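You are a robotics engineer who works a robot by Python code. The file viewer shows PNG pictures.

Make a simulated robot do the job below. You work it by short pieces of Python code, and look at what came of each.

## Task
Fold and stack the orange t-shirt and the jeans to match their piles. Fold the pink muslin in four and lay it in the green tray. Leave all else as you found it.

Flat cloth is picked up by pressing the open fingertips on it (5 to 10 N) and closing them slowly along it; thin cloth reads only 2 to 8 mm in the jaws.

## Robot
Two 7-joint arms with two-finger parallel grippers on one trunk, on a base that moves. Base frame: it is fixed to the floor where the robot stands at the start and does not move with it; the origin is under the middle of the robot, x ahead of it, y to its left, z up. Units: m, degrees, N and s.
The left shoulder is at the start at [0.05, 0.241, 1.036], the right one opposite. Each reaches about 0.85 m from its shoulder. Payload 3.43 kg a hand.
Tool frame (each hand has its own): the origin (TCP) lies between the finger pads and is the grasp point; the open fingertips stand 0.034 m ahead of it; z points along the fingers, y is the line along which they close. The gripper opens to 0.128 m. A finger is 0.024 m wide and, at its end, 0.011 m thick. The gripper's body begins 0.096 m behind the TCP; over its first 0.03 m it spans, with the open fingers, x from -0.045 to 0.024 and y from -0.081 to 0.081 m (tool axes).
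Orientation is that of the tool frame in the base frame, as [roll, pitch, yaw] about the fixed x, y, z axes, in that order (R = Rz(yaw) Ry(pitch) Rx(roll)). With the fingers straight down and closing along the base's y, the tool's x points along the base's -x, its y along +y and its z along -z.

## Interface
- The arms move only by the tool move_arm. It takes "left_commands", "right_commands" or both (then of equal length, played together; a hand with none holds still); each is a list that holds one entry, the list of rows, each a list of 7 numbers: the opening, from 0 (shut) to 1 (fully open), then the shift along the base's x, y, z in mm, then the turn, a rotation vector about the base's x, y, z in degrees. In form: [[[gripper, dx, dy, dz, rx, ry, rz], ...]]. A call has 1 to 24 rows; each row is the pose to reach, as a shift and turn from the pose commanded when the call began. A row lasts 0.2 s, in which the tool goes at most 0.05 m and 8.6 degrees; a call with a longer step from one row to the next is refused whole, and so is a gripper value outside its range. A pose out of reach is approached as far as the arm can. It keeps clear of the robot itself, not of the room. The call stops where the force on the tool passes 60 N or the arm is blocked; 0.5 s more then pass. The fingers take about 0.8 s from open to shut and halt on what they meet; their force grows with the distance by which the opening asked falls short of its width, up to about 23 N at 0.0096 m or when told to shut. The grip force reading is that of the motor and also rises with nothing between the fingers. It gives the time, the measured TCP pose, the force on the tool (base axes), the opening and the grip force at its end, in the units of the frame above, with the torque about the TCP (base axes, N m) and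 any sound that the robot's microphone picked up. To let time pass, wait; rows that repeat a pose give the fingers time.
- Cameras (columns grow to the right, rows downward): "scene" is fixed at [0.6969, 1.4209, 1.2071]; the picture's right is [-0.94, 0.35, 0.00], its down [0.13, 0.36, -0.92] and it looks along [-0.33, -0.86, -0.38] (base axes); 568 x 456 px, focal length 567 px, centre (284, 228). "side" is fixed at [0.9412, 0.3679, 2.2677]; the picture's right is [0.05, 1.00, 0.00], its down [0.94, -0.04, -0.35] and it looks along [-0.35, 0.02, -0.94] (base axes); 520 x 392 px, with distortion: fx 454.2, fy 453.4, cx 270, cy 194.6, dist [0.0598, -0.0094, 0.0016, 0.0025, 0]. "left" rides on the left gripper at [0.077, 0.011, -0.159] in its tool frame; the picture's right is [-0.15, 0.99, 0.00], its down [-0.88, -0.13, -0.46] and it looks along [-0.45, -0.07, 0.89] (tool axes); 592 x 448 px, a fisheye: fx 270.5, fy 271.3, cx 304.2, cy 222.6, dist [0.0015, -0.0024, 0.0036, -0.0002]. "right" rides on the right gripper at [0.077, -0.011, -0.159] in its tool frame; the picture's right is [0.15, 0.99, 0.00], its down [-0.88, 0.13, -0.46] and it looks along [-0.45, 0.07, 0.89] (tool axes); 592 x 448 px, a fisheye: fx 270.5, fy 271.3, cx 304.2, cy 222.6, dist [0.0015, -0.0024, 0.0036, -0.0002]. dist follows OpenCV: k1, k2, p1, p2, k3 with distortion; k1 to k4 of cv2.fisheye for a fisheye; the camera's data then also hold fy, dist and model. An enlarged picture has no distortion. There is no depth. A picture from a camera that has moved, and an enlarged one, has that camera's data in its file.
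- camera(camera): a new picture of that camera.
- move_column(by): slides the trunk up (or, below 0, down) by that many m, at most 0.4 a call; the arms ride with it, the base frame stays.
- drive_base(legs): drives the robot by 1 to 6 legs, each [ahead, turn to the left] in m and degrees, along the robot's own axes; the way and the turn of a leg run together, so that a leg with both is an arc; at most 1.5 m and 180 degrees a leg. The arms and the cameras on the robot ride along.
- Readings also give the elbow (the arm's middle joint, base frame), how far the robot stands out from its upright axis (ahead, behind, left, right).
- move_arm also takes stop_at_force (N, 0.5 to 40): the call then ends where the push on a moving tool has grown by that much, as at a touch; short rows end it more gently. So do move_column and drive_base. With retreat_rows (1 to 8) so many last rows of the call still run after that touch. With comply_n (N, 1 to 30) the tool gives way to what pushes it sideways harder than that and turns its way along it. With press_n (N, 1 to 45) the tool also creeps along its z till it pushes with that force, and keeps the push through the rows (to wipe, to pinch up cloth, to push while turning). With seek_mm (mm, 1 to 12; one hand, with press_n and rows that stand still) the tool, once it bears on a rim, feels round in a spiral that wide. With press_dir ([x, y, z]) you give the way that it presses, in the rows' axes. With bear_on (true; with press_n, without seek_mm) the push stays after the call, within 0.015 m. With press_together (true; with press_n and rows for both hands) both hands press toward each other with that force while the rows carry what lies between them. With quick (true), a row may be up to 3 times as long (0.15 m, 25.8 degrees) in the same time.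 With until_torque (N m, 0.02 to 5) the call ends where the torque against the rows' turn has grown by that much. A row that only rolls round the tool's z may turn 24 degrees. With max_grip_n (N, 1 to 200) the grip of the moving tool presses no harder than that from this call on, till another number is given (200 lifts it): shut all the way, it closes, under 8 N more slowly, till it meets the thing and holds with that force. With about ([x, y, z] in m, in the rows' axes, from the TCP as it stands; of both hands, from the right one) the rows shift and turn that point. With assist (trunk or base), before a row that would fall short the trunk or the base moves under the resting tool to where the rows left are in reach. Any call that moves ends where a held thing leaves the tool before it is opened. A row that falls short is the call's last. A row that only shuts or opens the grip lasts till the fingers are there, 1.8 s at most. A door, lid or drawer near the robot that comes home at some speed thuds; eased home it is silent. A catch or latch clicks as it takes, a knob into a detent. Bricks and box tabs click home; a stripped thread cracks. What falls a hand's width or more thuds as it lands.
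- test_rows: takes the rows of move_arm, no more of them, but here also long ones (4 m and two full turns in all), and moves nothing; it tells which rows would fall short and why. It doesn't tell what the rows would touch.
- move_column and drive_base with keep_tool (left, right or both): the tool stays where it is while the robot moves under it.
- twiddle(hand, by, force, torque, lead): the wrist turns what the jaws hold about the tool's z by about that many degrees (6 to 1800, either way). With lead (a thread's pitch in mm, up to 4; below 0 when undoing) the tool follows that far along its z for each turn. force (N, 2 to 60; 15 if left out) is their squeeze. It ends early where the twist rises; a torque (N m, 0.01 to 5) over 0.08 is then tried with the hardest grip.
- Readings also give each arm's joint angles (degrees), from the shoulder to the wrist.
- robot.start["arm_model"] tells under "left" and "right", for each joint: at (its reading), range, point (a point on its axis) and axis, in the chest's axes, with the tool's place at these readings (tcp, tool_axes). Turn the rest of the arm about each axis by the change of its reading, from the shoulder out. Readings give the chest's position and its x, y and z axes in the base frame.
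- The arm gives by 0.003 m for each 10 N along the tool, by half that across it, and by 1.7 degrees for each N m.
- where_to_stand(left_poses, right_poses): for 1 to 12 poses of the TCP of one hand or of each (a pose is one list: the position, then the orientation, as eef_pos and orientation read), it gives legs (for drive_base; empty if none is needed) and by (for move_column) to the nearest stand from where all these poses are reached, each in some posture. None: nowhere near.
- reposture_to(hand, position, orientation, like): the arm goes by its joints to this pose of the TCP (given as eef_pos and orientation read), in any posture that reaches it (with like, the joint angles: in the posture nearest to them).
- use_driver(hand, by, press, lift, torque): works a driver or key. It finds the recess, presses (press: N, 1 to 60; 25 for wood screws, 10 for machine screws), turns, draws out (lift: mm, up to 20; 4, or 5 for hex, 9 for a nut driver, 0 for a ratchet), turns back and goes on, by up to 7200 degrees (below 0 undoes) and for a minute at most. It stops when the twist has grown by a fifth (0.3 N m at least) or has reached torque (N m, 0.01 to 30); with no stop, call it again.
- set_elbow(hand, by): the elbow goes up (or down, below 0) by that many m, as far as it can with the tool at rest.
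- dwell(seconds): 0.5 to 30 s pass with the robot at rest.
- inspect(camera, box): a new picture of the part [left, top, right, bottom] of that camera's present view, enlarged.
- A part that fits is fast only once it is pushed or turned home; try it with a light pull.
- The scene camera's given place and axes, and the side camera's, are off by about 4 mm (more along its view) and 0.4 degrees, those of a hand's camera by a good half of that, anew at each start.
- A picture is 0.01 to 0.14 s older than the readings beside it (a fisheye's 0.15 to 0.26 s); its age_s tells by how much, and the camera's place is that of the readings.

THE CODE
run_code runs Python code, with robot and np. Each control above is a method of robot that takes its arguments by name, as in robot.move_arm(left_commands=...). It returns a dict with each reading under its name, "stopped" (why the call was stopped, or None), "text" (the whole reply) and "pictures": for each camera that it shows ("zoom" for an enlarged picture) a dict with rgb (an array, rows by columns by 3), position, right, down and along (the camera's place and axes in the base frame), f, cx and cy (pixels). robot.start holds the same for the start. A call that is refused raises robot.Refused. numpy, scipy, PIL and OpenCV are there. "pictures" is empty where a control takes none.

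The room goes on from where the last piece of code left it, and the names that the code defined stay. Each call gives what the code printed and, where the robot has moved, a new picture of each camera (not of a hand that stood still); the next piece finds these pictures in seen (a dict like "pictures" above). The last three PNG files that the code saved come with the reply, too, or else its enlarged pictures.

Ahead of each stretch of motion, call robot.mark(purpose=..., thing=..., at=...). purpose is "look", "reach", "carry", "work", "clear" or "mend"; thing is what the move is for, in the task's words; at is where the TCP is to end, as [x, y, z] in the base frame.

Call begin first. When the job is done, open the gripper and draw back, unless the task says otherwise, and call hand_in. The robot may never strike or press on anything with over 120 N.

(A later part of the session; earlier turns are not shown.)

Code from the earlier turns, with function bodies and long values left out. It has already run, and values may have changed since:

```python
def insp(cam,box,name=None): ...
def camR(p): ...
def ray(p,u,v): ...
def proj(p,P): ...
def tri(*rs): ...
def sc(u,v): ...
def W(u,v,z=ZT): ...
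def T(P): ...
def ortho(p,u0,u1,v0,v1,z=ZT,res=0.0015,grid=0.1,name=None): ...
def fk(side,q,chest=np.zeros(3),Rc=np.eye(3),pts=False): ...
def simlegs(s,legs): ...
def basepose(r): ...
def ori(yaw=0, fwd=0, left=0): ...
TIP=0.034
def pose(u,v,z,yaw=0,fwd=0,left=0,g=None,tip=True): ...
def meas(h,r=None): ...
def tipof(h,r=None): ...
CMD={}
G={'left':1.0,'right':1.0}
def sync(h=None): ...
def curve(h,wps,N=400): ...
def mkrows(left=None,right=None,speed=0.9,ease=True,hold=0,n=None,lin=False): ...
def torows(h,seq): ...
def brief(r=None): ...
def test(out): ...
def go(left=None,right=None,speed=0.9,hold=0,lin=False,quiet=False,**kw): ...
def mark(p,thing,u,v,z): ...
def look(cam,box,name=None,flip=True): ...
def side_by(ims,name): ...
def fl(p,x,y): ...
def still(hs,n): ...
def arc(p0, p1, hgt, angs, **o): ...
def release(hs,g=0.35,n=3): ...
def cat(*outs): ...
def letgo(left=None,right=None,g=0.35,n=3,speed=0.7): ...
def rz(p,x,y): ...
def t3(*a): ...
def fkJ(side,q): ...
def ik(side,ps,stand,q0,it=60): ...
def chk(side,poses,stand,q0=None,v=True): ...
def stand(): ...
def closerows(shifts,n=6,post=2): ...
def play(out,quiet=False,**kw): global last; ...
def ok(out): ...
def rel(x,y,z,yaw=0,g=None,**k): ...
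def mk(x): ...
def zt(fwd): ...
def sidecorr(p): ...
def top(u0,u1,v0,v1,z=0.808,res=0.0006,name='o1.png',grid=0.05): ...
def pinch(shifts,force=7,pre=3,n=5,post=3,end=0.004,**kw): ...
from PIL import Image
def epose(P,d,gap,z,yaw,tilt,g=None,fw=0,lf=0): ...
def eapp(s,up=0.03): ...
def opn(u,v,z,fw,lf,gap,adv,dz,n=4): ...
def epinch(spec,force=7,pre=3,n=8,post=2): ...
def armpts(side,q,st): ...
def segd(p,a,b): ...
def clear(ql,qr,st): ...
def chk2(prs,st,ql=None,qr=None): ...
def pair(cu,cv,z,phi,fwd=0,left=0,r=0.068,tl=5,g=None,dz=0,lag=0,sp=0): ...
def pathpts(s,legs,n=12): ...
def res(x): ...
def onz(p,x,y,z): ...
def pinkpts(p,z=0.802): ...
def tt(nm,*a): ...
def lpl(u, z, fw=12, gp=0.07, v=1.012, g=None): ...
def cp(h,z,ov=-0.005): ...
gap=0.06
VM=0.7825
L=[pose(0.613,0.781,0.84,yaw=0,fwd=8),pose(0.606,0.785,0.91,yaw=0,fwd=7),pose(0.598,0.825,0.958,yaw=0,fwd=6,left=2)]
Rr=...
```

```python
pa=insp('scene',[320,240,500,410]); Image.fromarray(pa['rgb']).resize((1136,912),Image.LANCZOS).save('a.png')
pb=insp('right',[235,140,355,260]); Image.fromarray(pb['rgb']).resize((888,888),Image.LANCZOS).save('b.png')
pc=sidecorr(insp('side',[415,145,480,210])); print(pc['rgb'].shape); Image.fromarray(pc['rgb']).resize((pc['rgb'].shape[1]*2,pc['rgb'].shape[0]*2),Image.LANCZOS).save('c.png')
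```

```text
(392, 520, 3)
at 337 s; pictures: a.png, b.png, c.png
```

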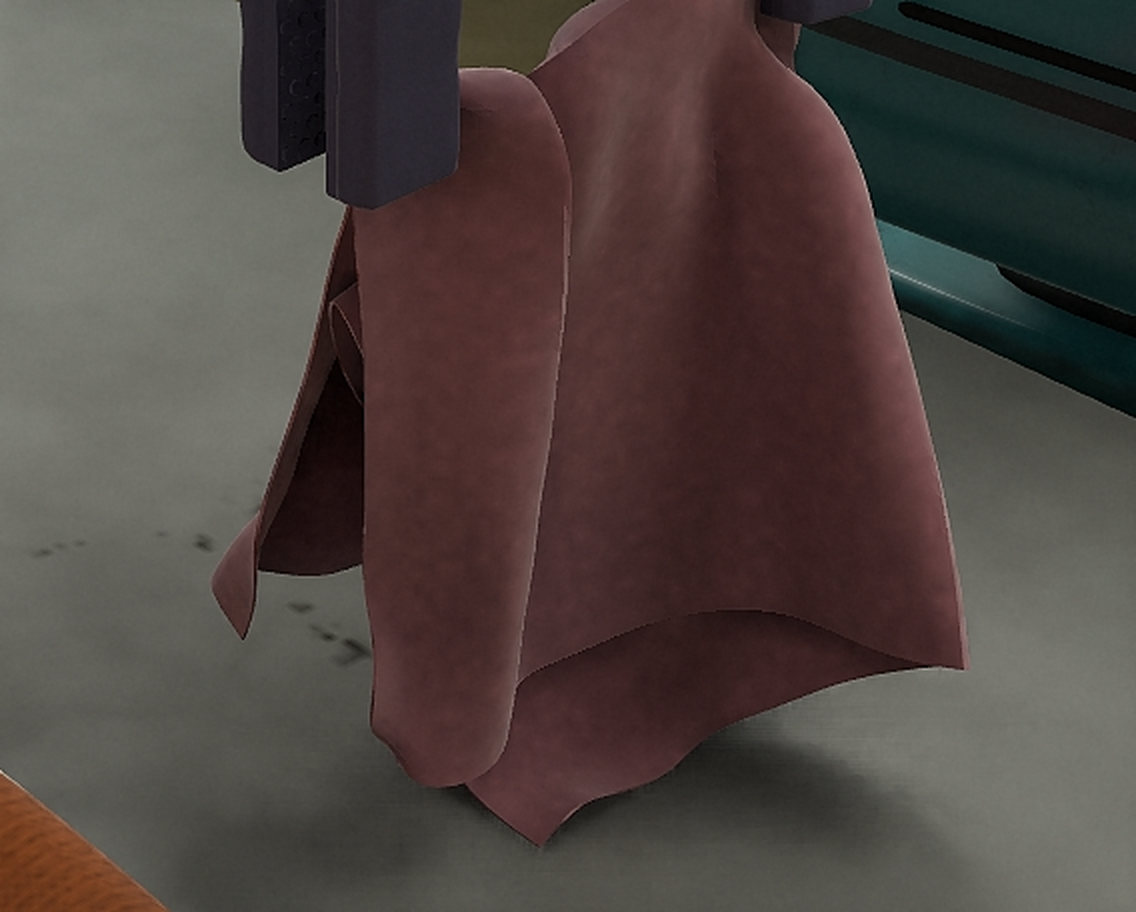

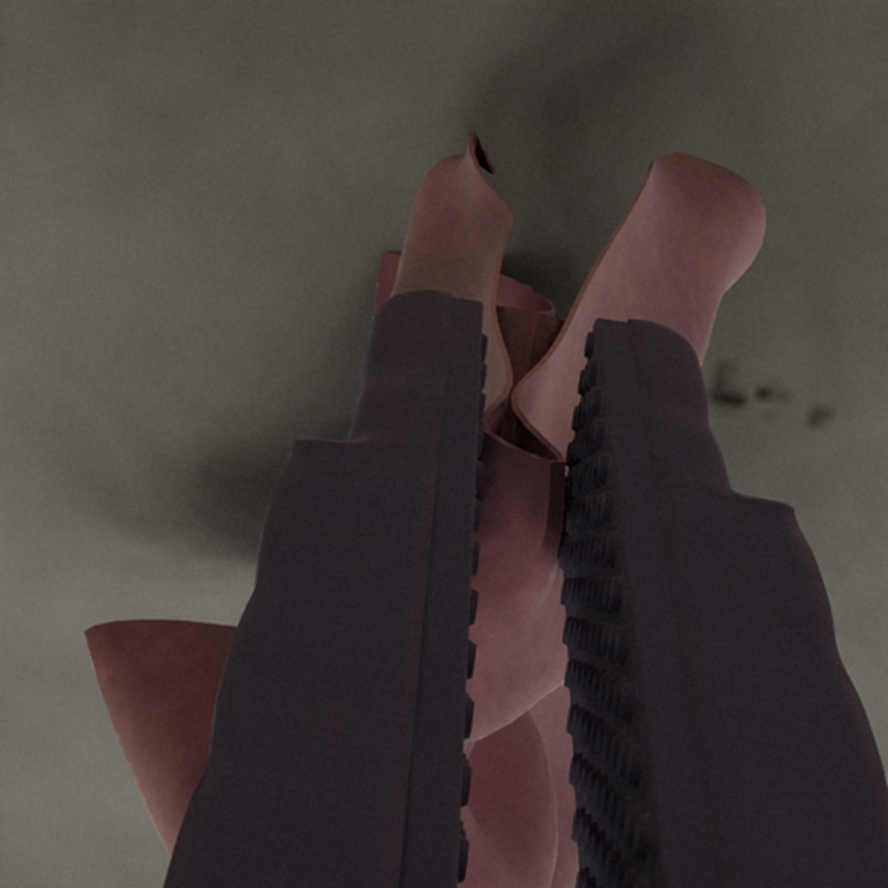

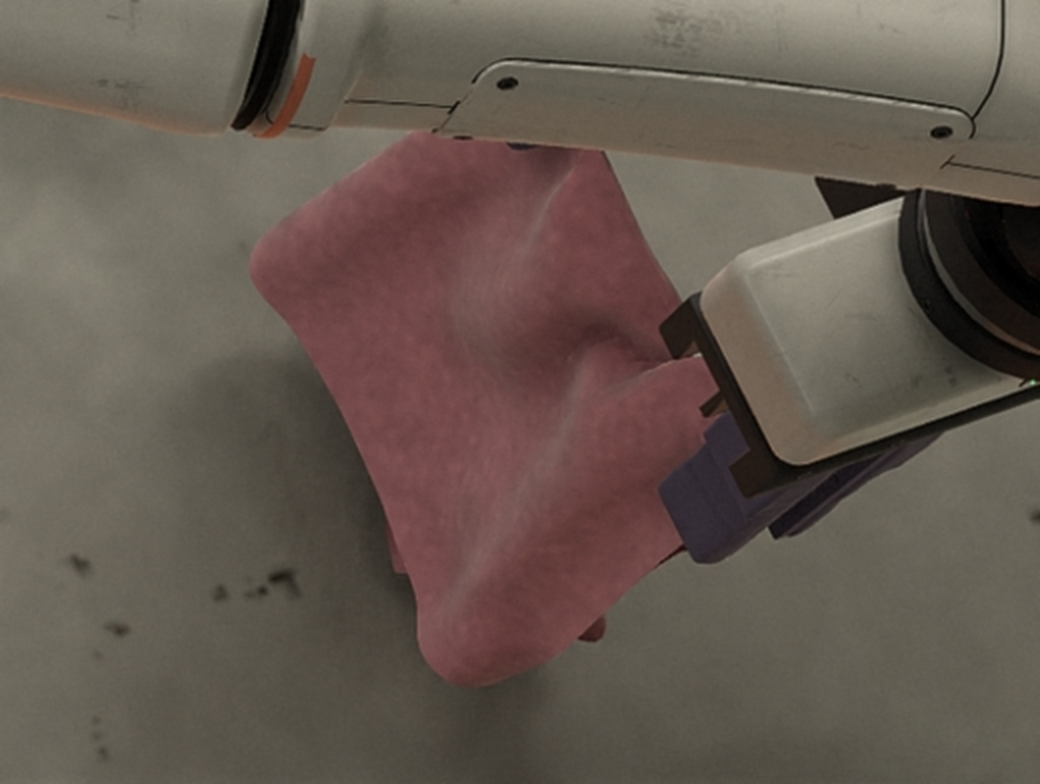

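```python
tt('inner left corner',(pa,540,846,2),(pb,383,253,1.5))
tt('outer left corner',(pa,372,728,2),(pb,473,133,1.5))
tt('near left corner',(pa,967,668,2),(pb,86,631,1.5))
tt('outer right corner',(pa,244,638,2),(pb,655,160,1.5))
tt('inner apex',(pa,332,305,2),(pb,553,315,1.5))
tt('outer right curl',(pa,213,585,2),(pc,450,680,2))
tt('inner right?',(pa,262,570,2),(pc,397,572,2))
```

```text
inner left corner [0.6822 0.8493 0.8102] [0.0041, 0.0041]
outer left corner [0.7169 0.835  0.8461] [0.0036, 0.0036]
near left corner [0.6138 0.8936 0.8464] [0.0047, 0.0047]
outer right corner [0.7199 0.8051 0.8514] [0.0019, 0.0019]
inner apex [0.7203 0.821  0.9325] [0.0036, 0.0036]
outer right curl [0.7099 0.7857 0.8482] [0.002, 0.002]
inner right? [0.683  0.7832 0.8436] [0.0064, 0.0064]
at 337 s; pictures: none, as the robot has not moved
```

```python
mark('mend','pink muslin',0.712,0.823,0.915)
o={'right':[pose(0.716,0.823,z,yaw=-180,fwd=-2-f,left=1,g=g/.128) for z,g,f in [(0.950,0.0,0),(0.940,0.0,1),(0.934,0.02,2),(0.928,0.036,3),(0.921,0.05,4),(0.915,0.05,5)]]}
play(ok(o))
look('scene',[290,220,530,430],'c.png');look('right',[220,110,400,290],'b.png',flip=False);look('side',[405,140,480,215],'a.png');
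```

```text
every row is in reach
t=338.4 stopped=None
 l tip [0.5974 0.8263 0.9581] z[ 0.1   0.03 -0.99] y[-0.01  1.    0.03] F [ 1.   1.7 -1.9] open 0.0038 gf 5.4 q [ 135   21 -102  107  125  -85   75] elb [0.47 1.1  1.24]
 r tip [0.7164 0.8236 0.9138] z[-0.13  0.01 -0.99] y[-0.01 -1.   -0.01] F [-0.4  0.3  1.1] open 0.0504 gf 0.1 q [ 118   -2 -110   58  -49   92   61] elb [0.59 0.57 1.18]
 base [0.244  0.7438 5.8441] chest z 1.036
right joints allow a turn about the tool's z of: [120.0, -240.0]
stops so far: 1
at 339 s; pictures: scene, right, side, c.png, b.png, a.png
```

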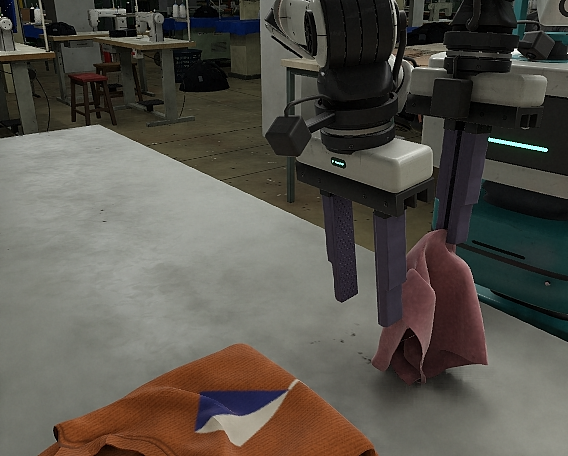

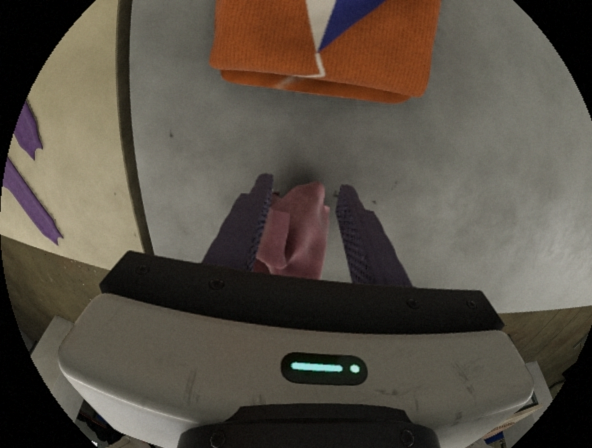

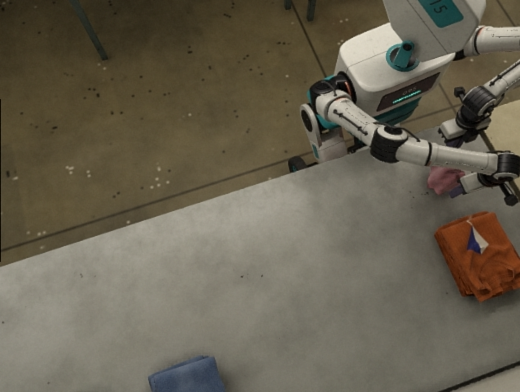

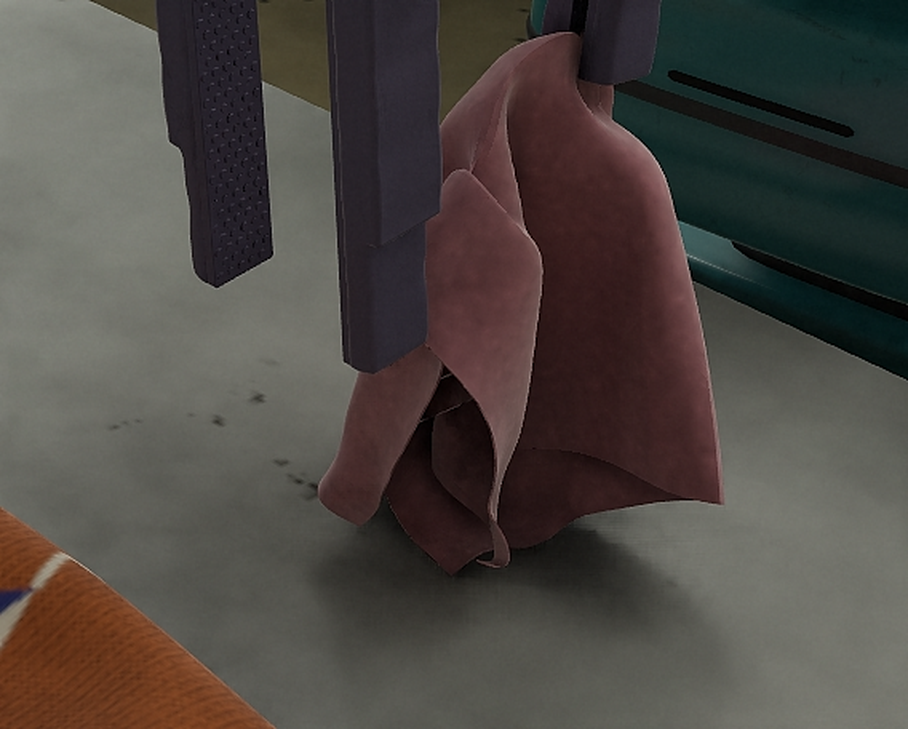

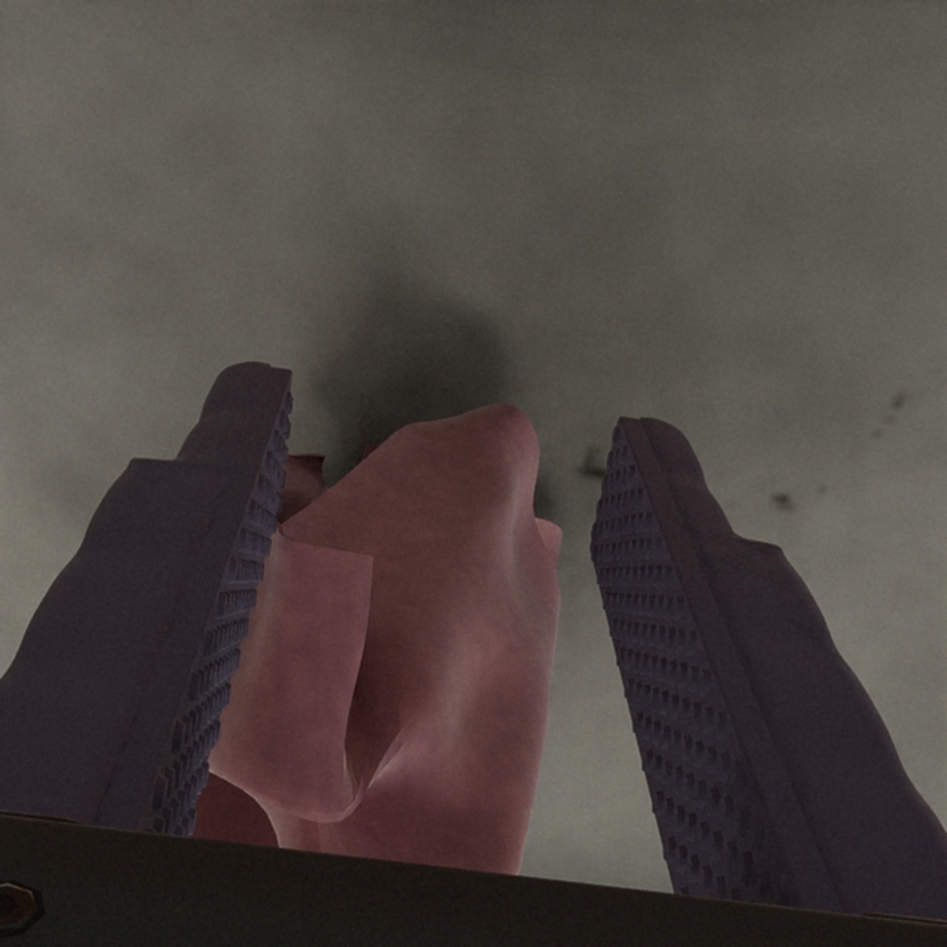

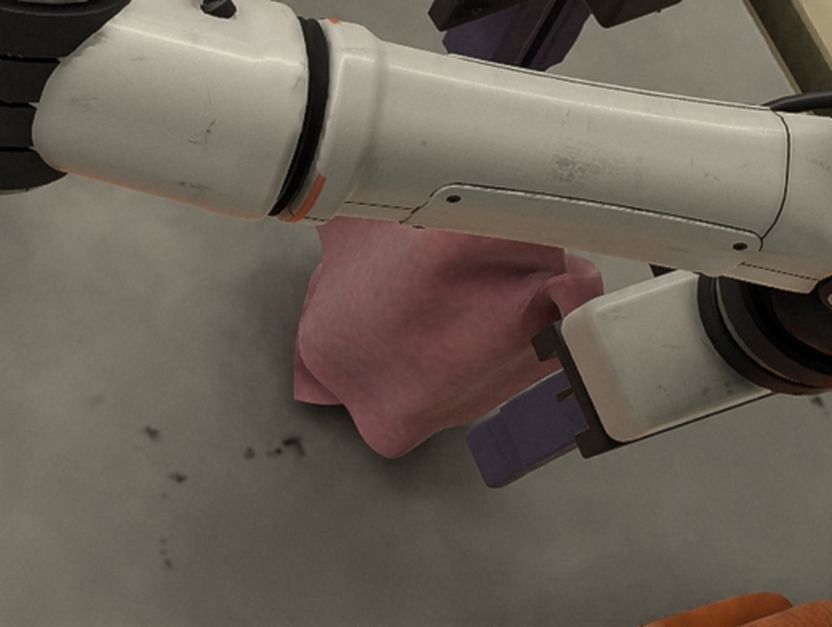

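```python
L=[pose(0.598,0.83,0.985,yaw=8,fwd=6,left=1),pose(0.61,0.855,1.02,yaw=45,fwd=5,left=0),pose(0.62,0.875,1.035,yaw=85,fwd=3,left=0)]
Rr=[pose(0.735,0.80,0.93,yaw=-172,fwd=-5,left=8,g=0.45),pose(0.69,0.76,0.96,yaw=-130,fwd=0,left=42,g=0.65),pose(0.625,0.785,0.975,yaw=-90,fwd=0,left=75,g=0.8)]
ql,qr=chk2(list(zip(L,Rr))+[(L[-1],pose(0.62,0.89,0.968,yaw=-90,left=75))],stand())
out=mkrows(L,Rr,speed=0.9); print(len(out['left'])); print(test(out)['text'])
print(robot.test_rows(right_commands=torows('right',[out['right'][i] for i in range(2,len(out['right']),3)]+[out['right'][-1],pose(0.62,0.89,0.968,yaw=-90,left=75,g=0.8)]))['text'])
```

```text
[134  22 -98 104 126 -89  82] e0 m26 [ 118    8 -106   66  -52   87   52] e0 m28 (np.float64(0.292), np.float64(0.246), np.float64(0.202), np.float64(0.252))
[138  25 -99  99 129 -93 111] e0 m22 [108  47 -90 106 -56  61  13] e0 m38 (np.float64(0.268), np.float64(0.221), np.float64(0.321), np.float64(0.256))
[ 141   25 -105   94  133  -95  144] e0 m20 [ 78  64 -74 127 -47  31 -46] e0 m17 (np.float64(0.329), np.float64(0.269), np.float64(0.437), np.float64(0.266))
[ 141   25 -105   94  133  -95  144] e0 m20 [ 92  44 -91 123 -70  15 -20] e0 m21 (np.float64(0.261), np.float64(0.174), np.float64(0.363), np.float64(0.228))
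16
every row is in reach
every row is in reach
every row is in reach
at 339 s; pictures: scene, side
```

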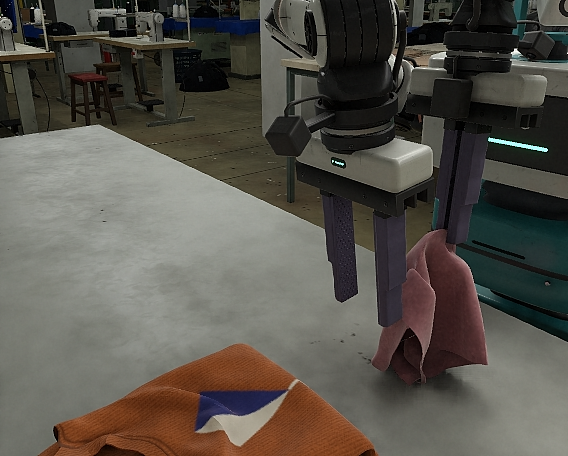

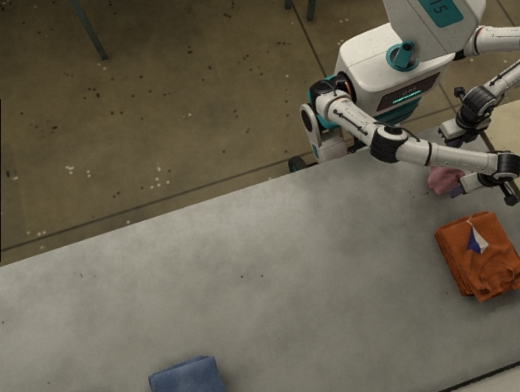

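```python
mark('mend','pink muslin',0.625,0.785,0.975)
play(ok(out))
look('scene',[330,130,568,400],'c.png');look('right',[180,60,430,300],'b.png',flip=False);look('left',[180,60,430,300],'a.png',flip=False);
```

```text
every row is in reach
t=342.2 stopped=None
 l tip [0.6191 0.876  1.0355] z[ 0.05 -0.   -1.  ] y[-1.    0.08 -0.05] F [-0.4  0.7 -0.7] open 0.0036 gf 5.8 q [ 148   23 -114   94  140  -90  139] elb [0.42 1.11 1.28]
 r tip [0.6259 0.7845 0.9746] z[ 0.    0.96 -0.26] y[ 1.   -0.01 -0.  ] F [-0.4 -1.6  0.6] open 0.1008 gf 0.1 q [ 81  64 -78 127 -45  30 -47] elb [0.5  0.25 1.02]
 base [0.2439 0.7438 5.8441] chest z 1.036
left joints allow a turn about the tool's z of: [330.0, -50.0]
right joints allow a turn about the tool's z of: [290.0, -140.0]
stops so far: 1
at 342 s; pictures: scene, right, left, side, c.png, b.png, a.png
```

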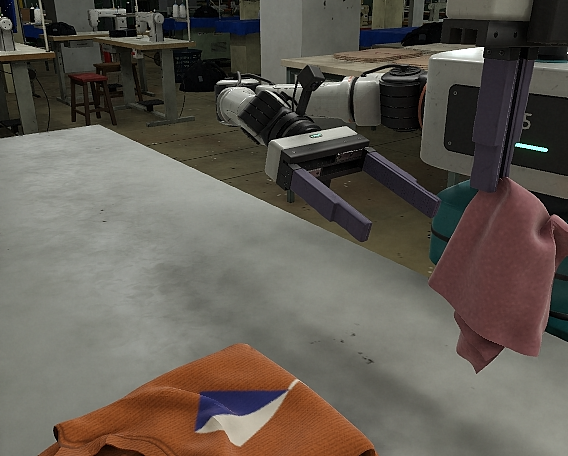

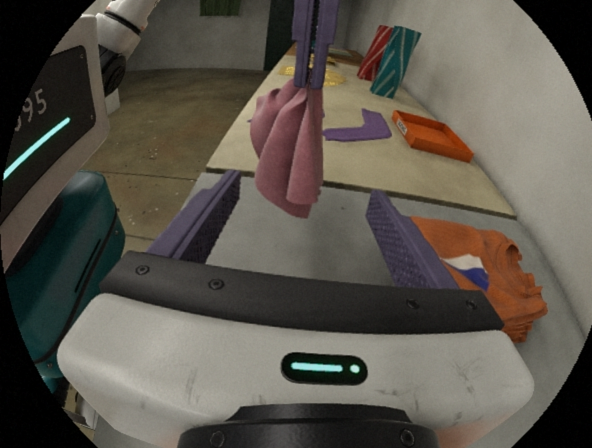

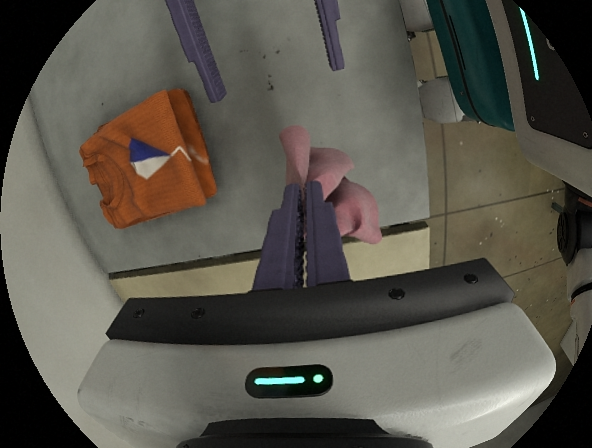

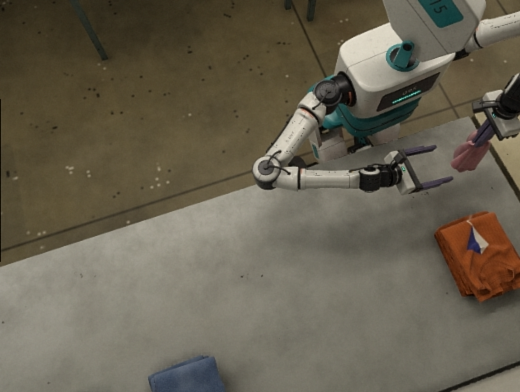

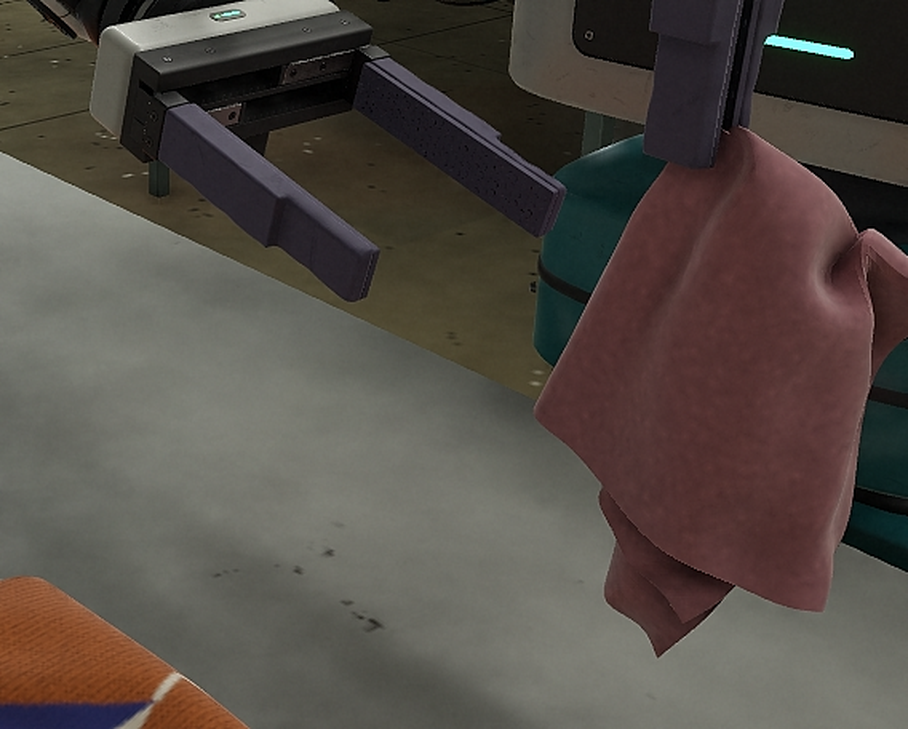

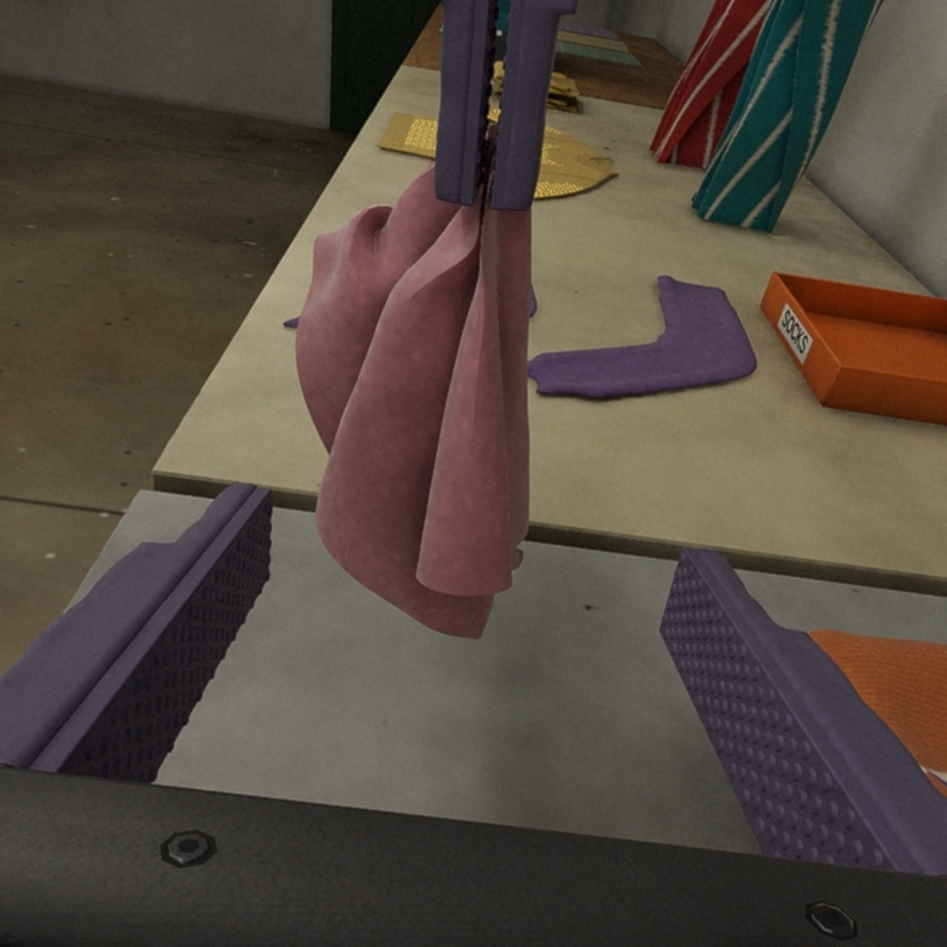

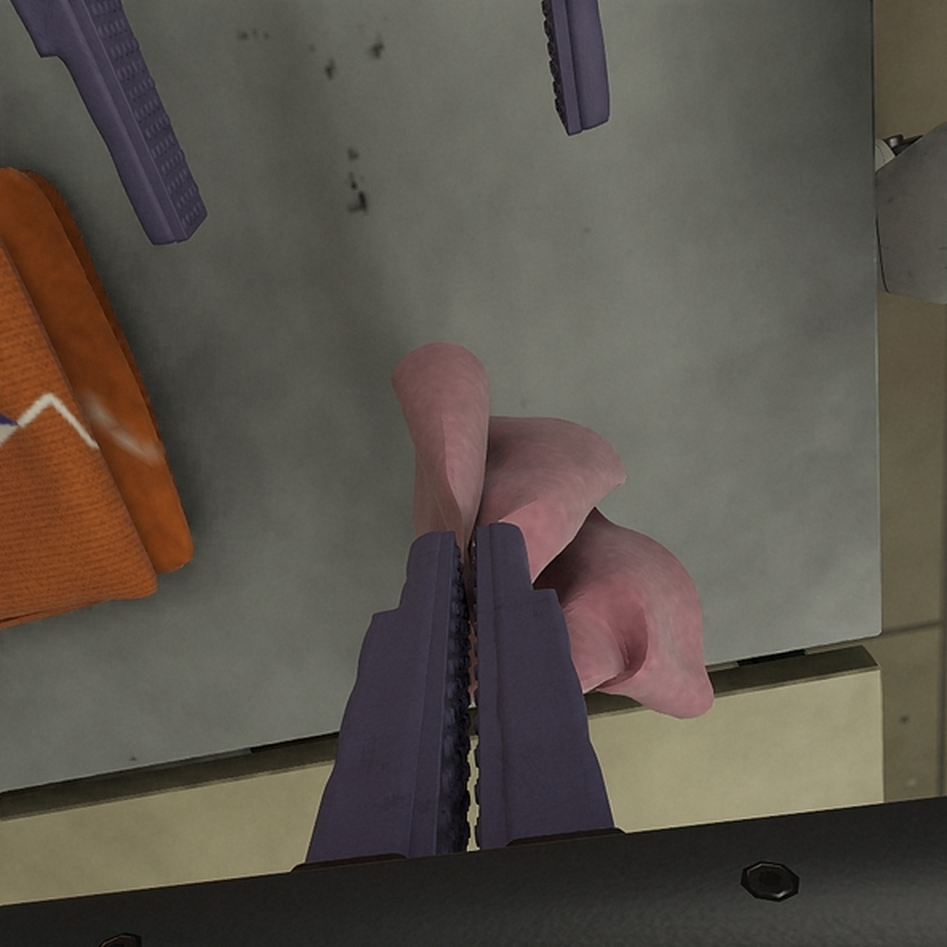

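```python
ps_=insp('scene',[400,160,568,390]); pr_=insp('right',[230,70,370,230]); pl_=insp('left',[260,110,400,260])
Image.fromarray(ps_['rgb']).resize((1136,912),Image.LANCZOS).save('a.png'); Image.fromarray(pr_['rgb']).resize((888,888),Image.LANCZOS).save('b.png'); Image.fromarray(pl_['rgb']).resize((888,888),Image.LANCZOS).save('c.png')
```

```text
at 342 s; pictures: a.png, b.png, c.png
```

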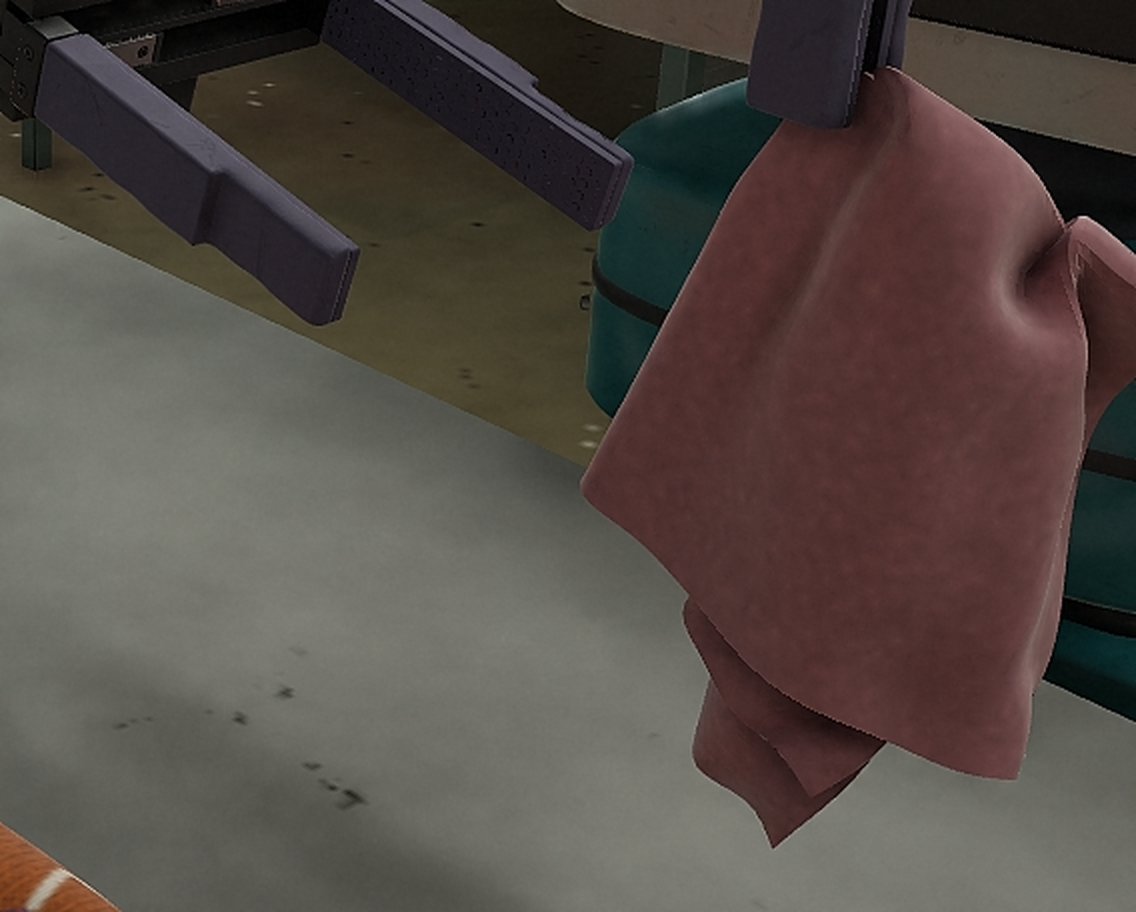

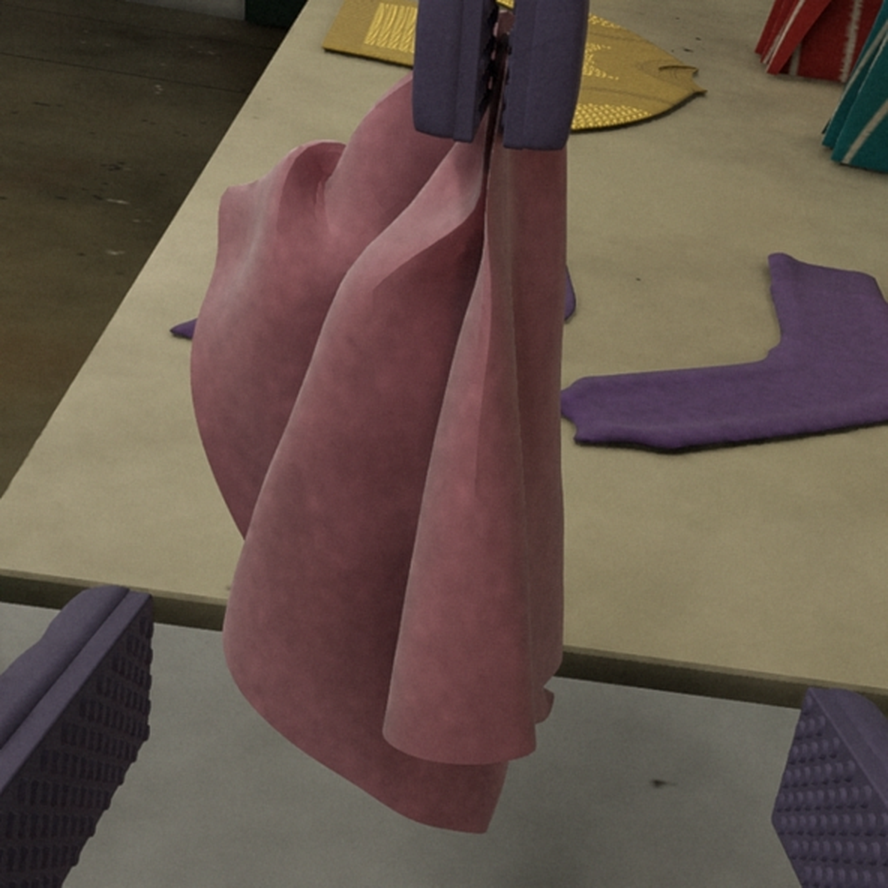

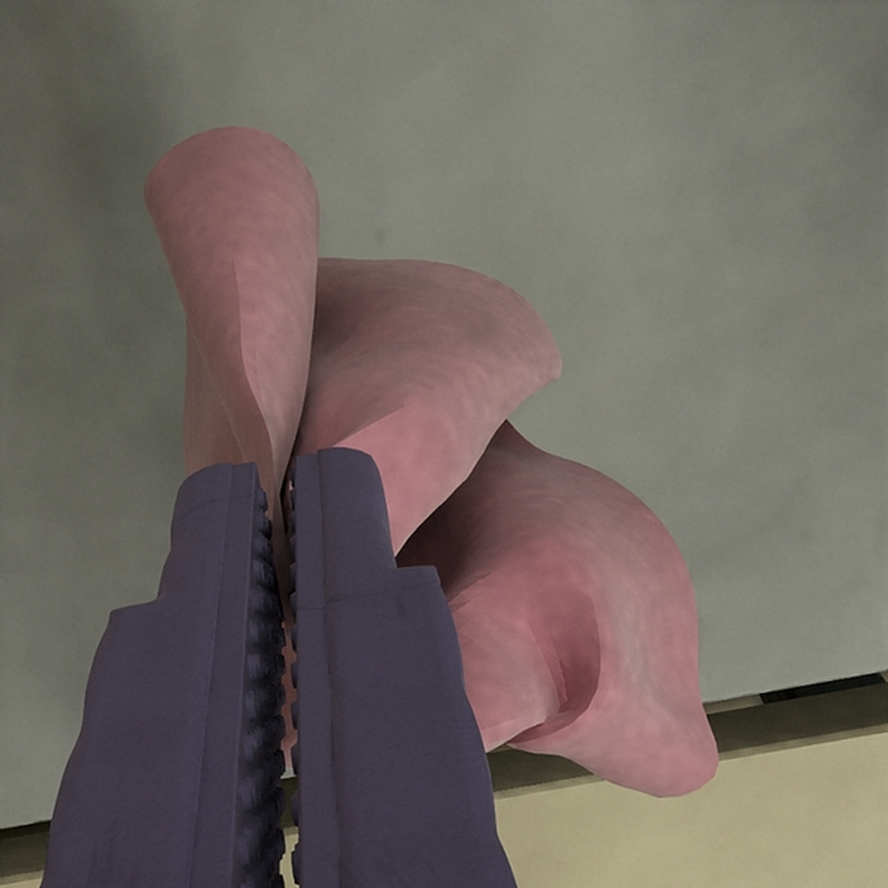

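```python
import inspect as _i
from PIL import Image
for c in ['scene','left','right']:
    p=robot.camera(camera=c)['pictures'][c]
    im=Image.fromarray(p['rgb']); s=2 if c=='scene' else 1.5
    im.resize((int(im.width*s),int(im.height*s)),Image.LANCZOS).save(f'/tmp/n_{c}.png')
    globals()['P_'+c]=p
print(CMD, G)
```

```text
{'left': (array([0.3407, 1.0157, 1.069 ]), Rotation.from_matrix(array([[ 0.2029, -0.9779,  0.0501],
                            [-0.9792, -0.2024,  0.015 ],
                            [-0.0046, -0.0521, -0.9986]]))), 'right': (array([0.3825, 0.9   , 0.9838]), Rotation.from_matrix(array([[-0.0744,  0.9578, -0.2776],
                            [ 0.2479,  0.2874,  0.9252],
                            [ 0.9659,  0.    , -0.2588]])))} {'left': 0.0, 'right': 0.8}
at 342 s; pictures: n_scene.png, n_left.png, n_right.png
```

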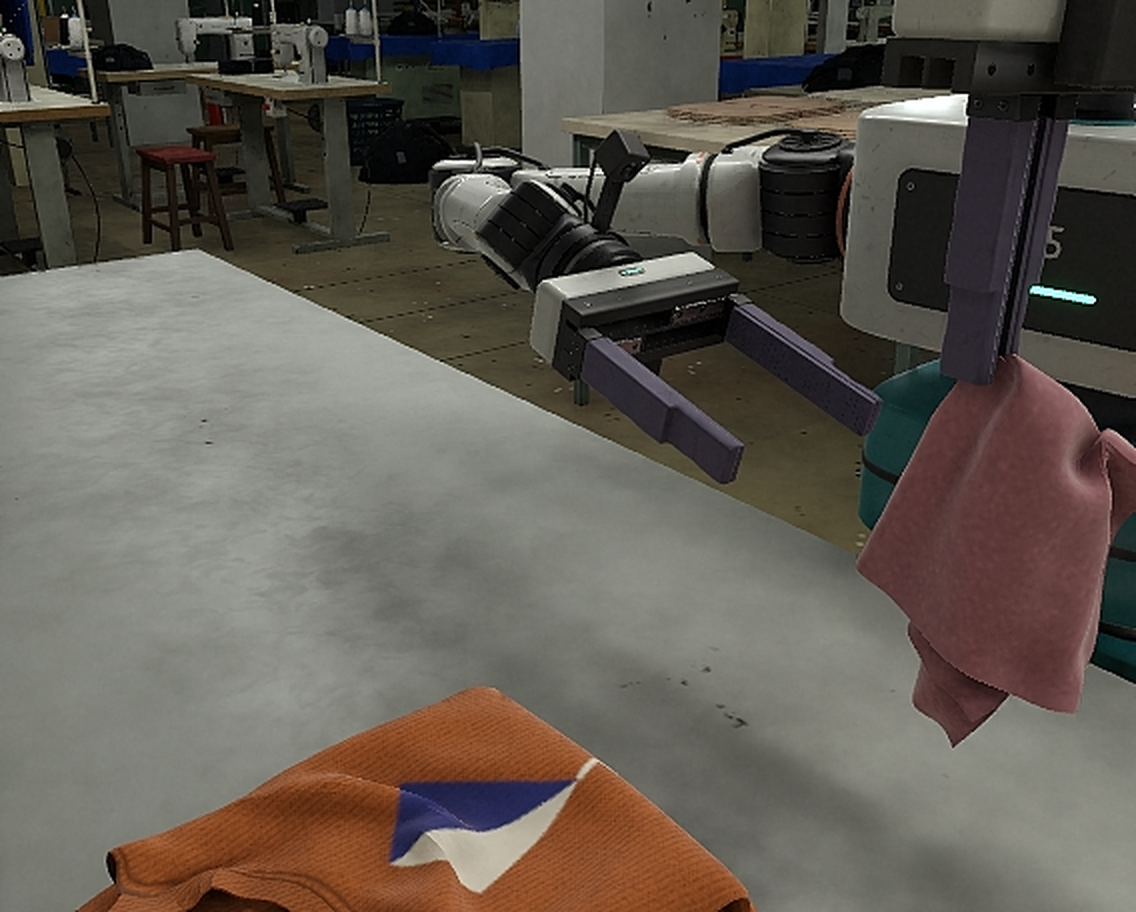

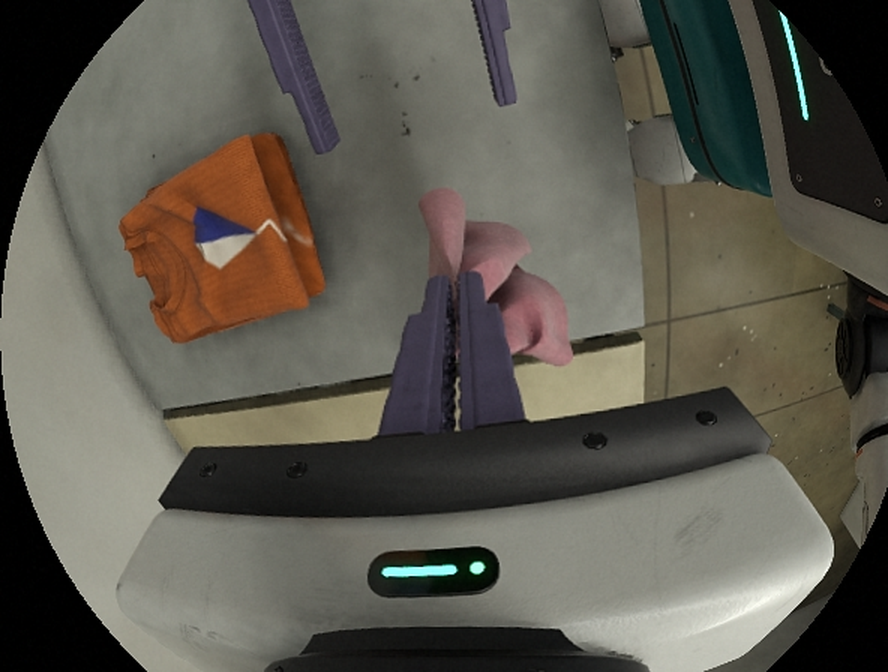

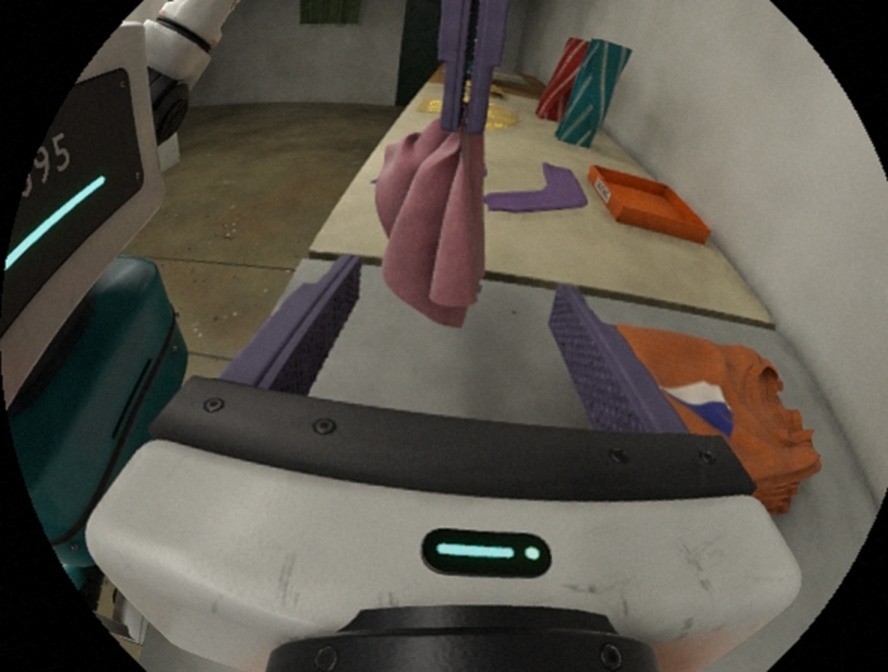

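```python
def zz(cam,box,name,s=1.5):
    p=insp(cam,box); I=Image.fromarray(p['rgb']); I.resize((int(I.width*s),int(I.height*s)),Image.LANCZOS).save(name); print(cam,p['rgb'].shape); return p
zs=zz('scene',[388,160,568,390],'/tmp/z_s.png',2)
zr=zz('right',[215,60,375,240],'/tmp/z_r.png',2)
zl=zz('left',[245,105,405,265],'/tmp/z_l.png',2)
print(TIP)
```

```text
scene (456, 568, 3)
right (592, 592, 3)
left (592, 592, 3)
0.034
at 342 s; pictures: z_s.png, z_r.png, z_l.png
```

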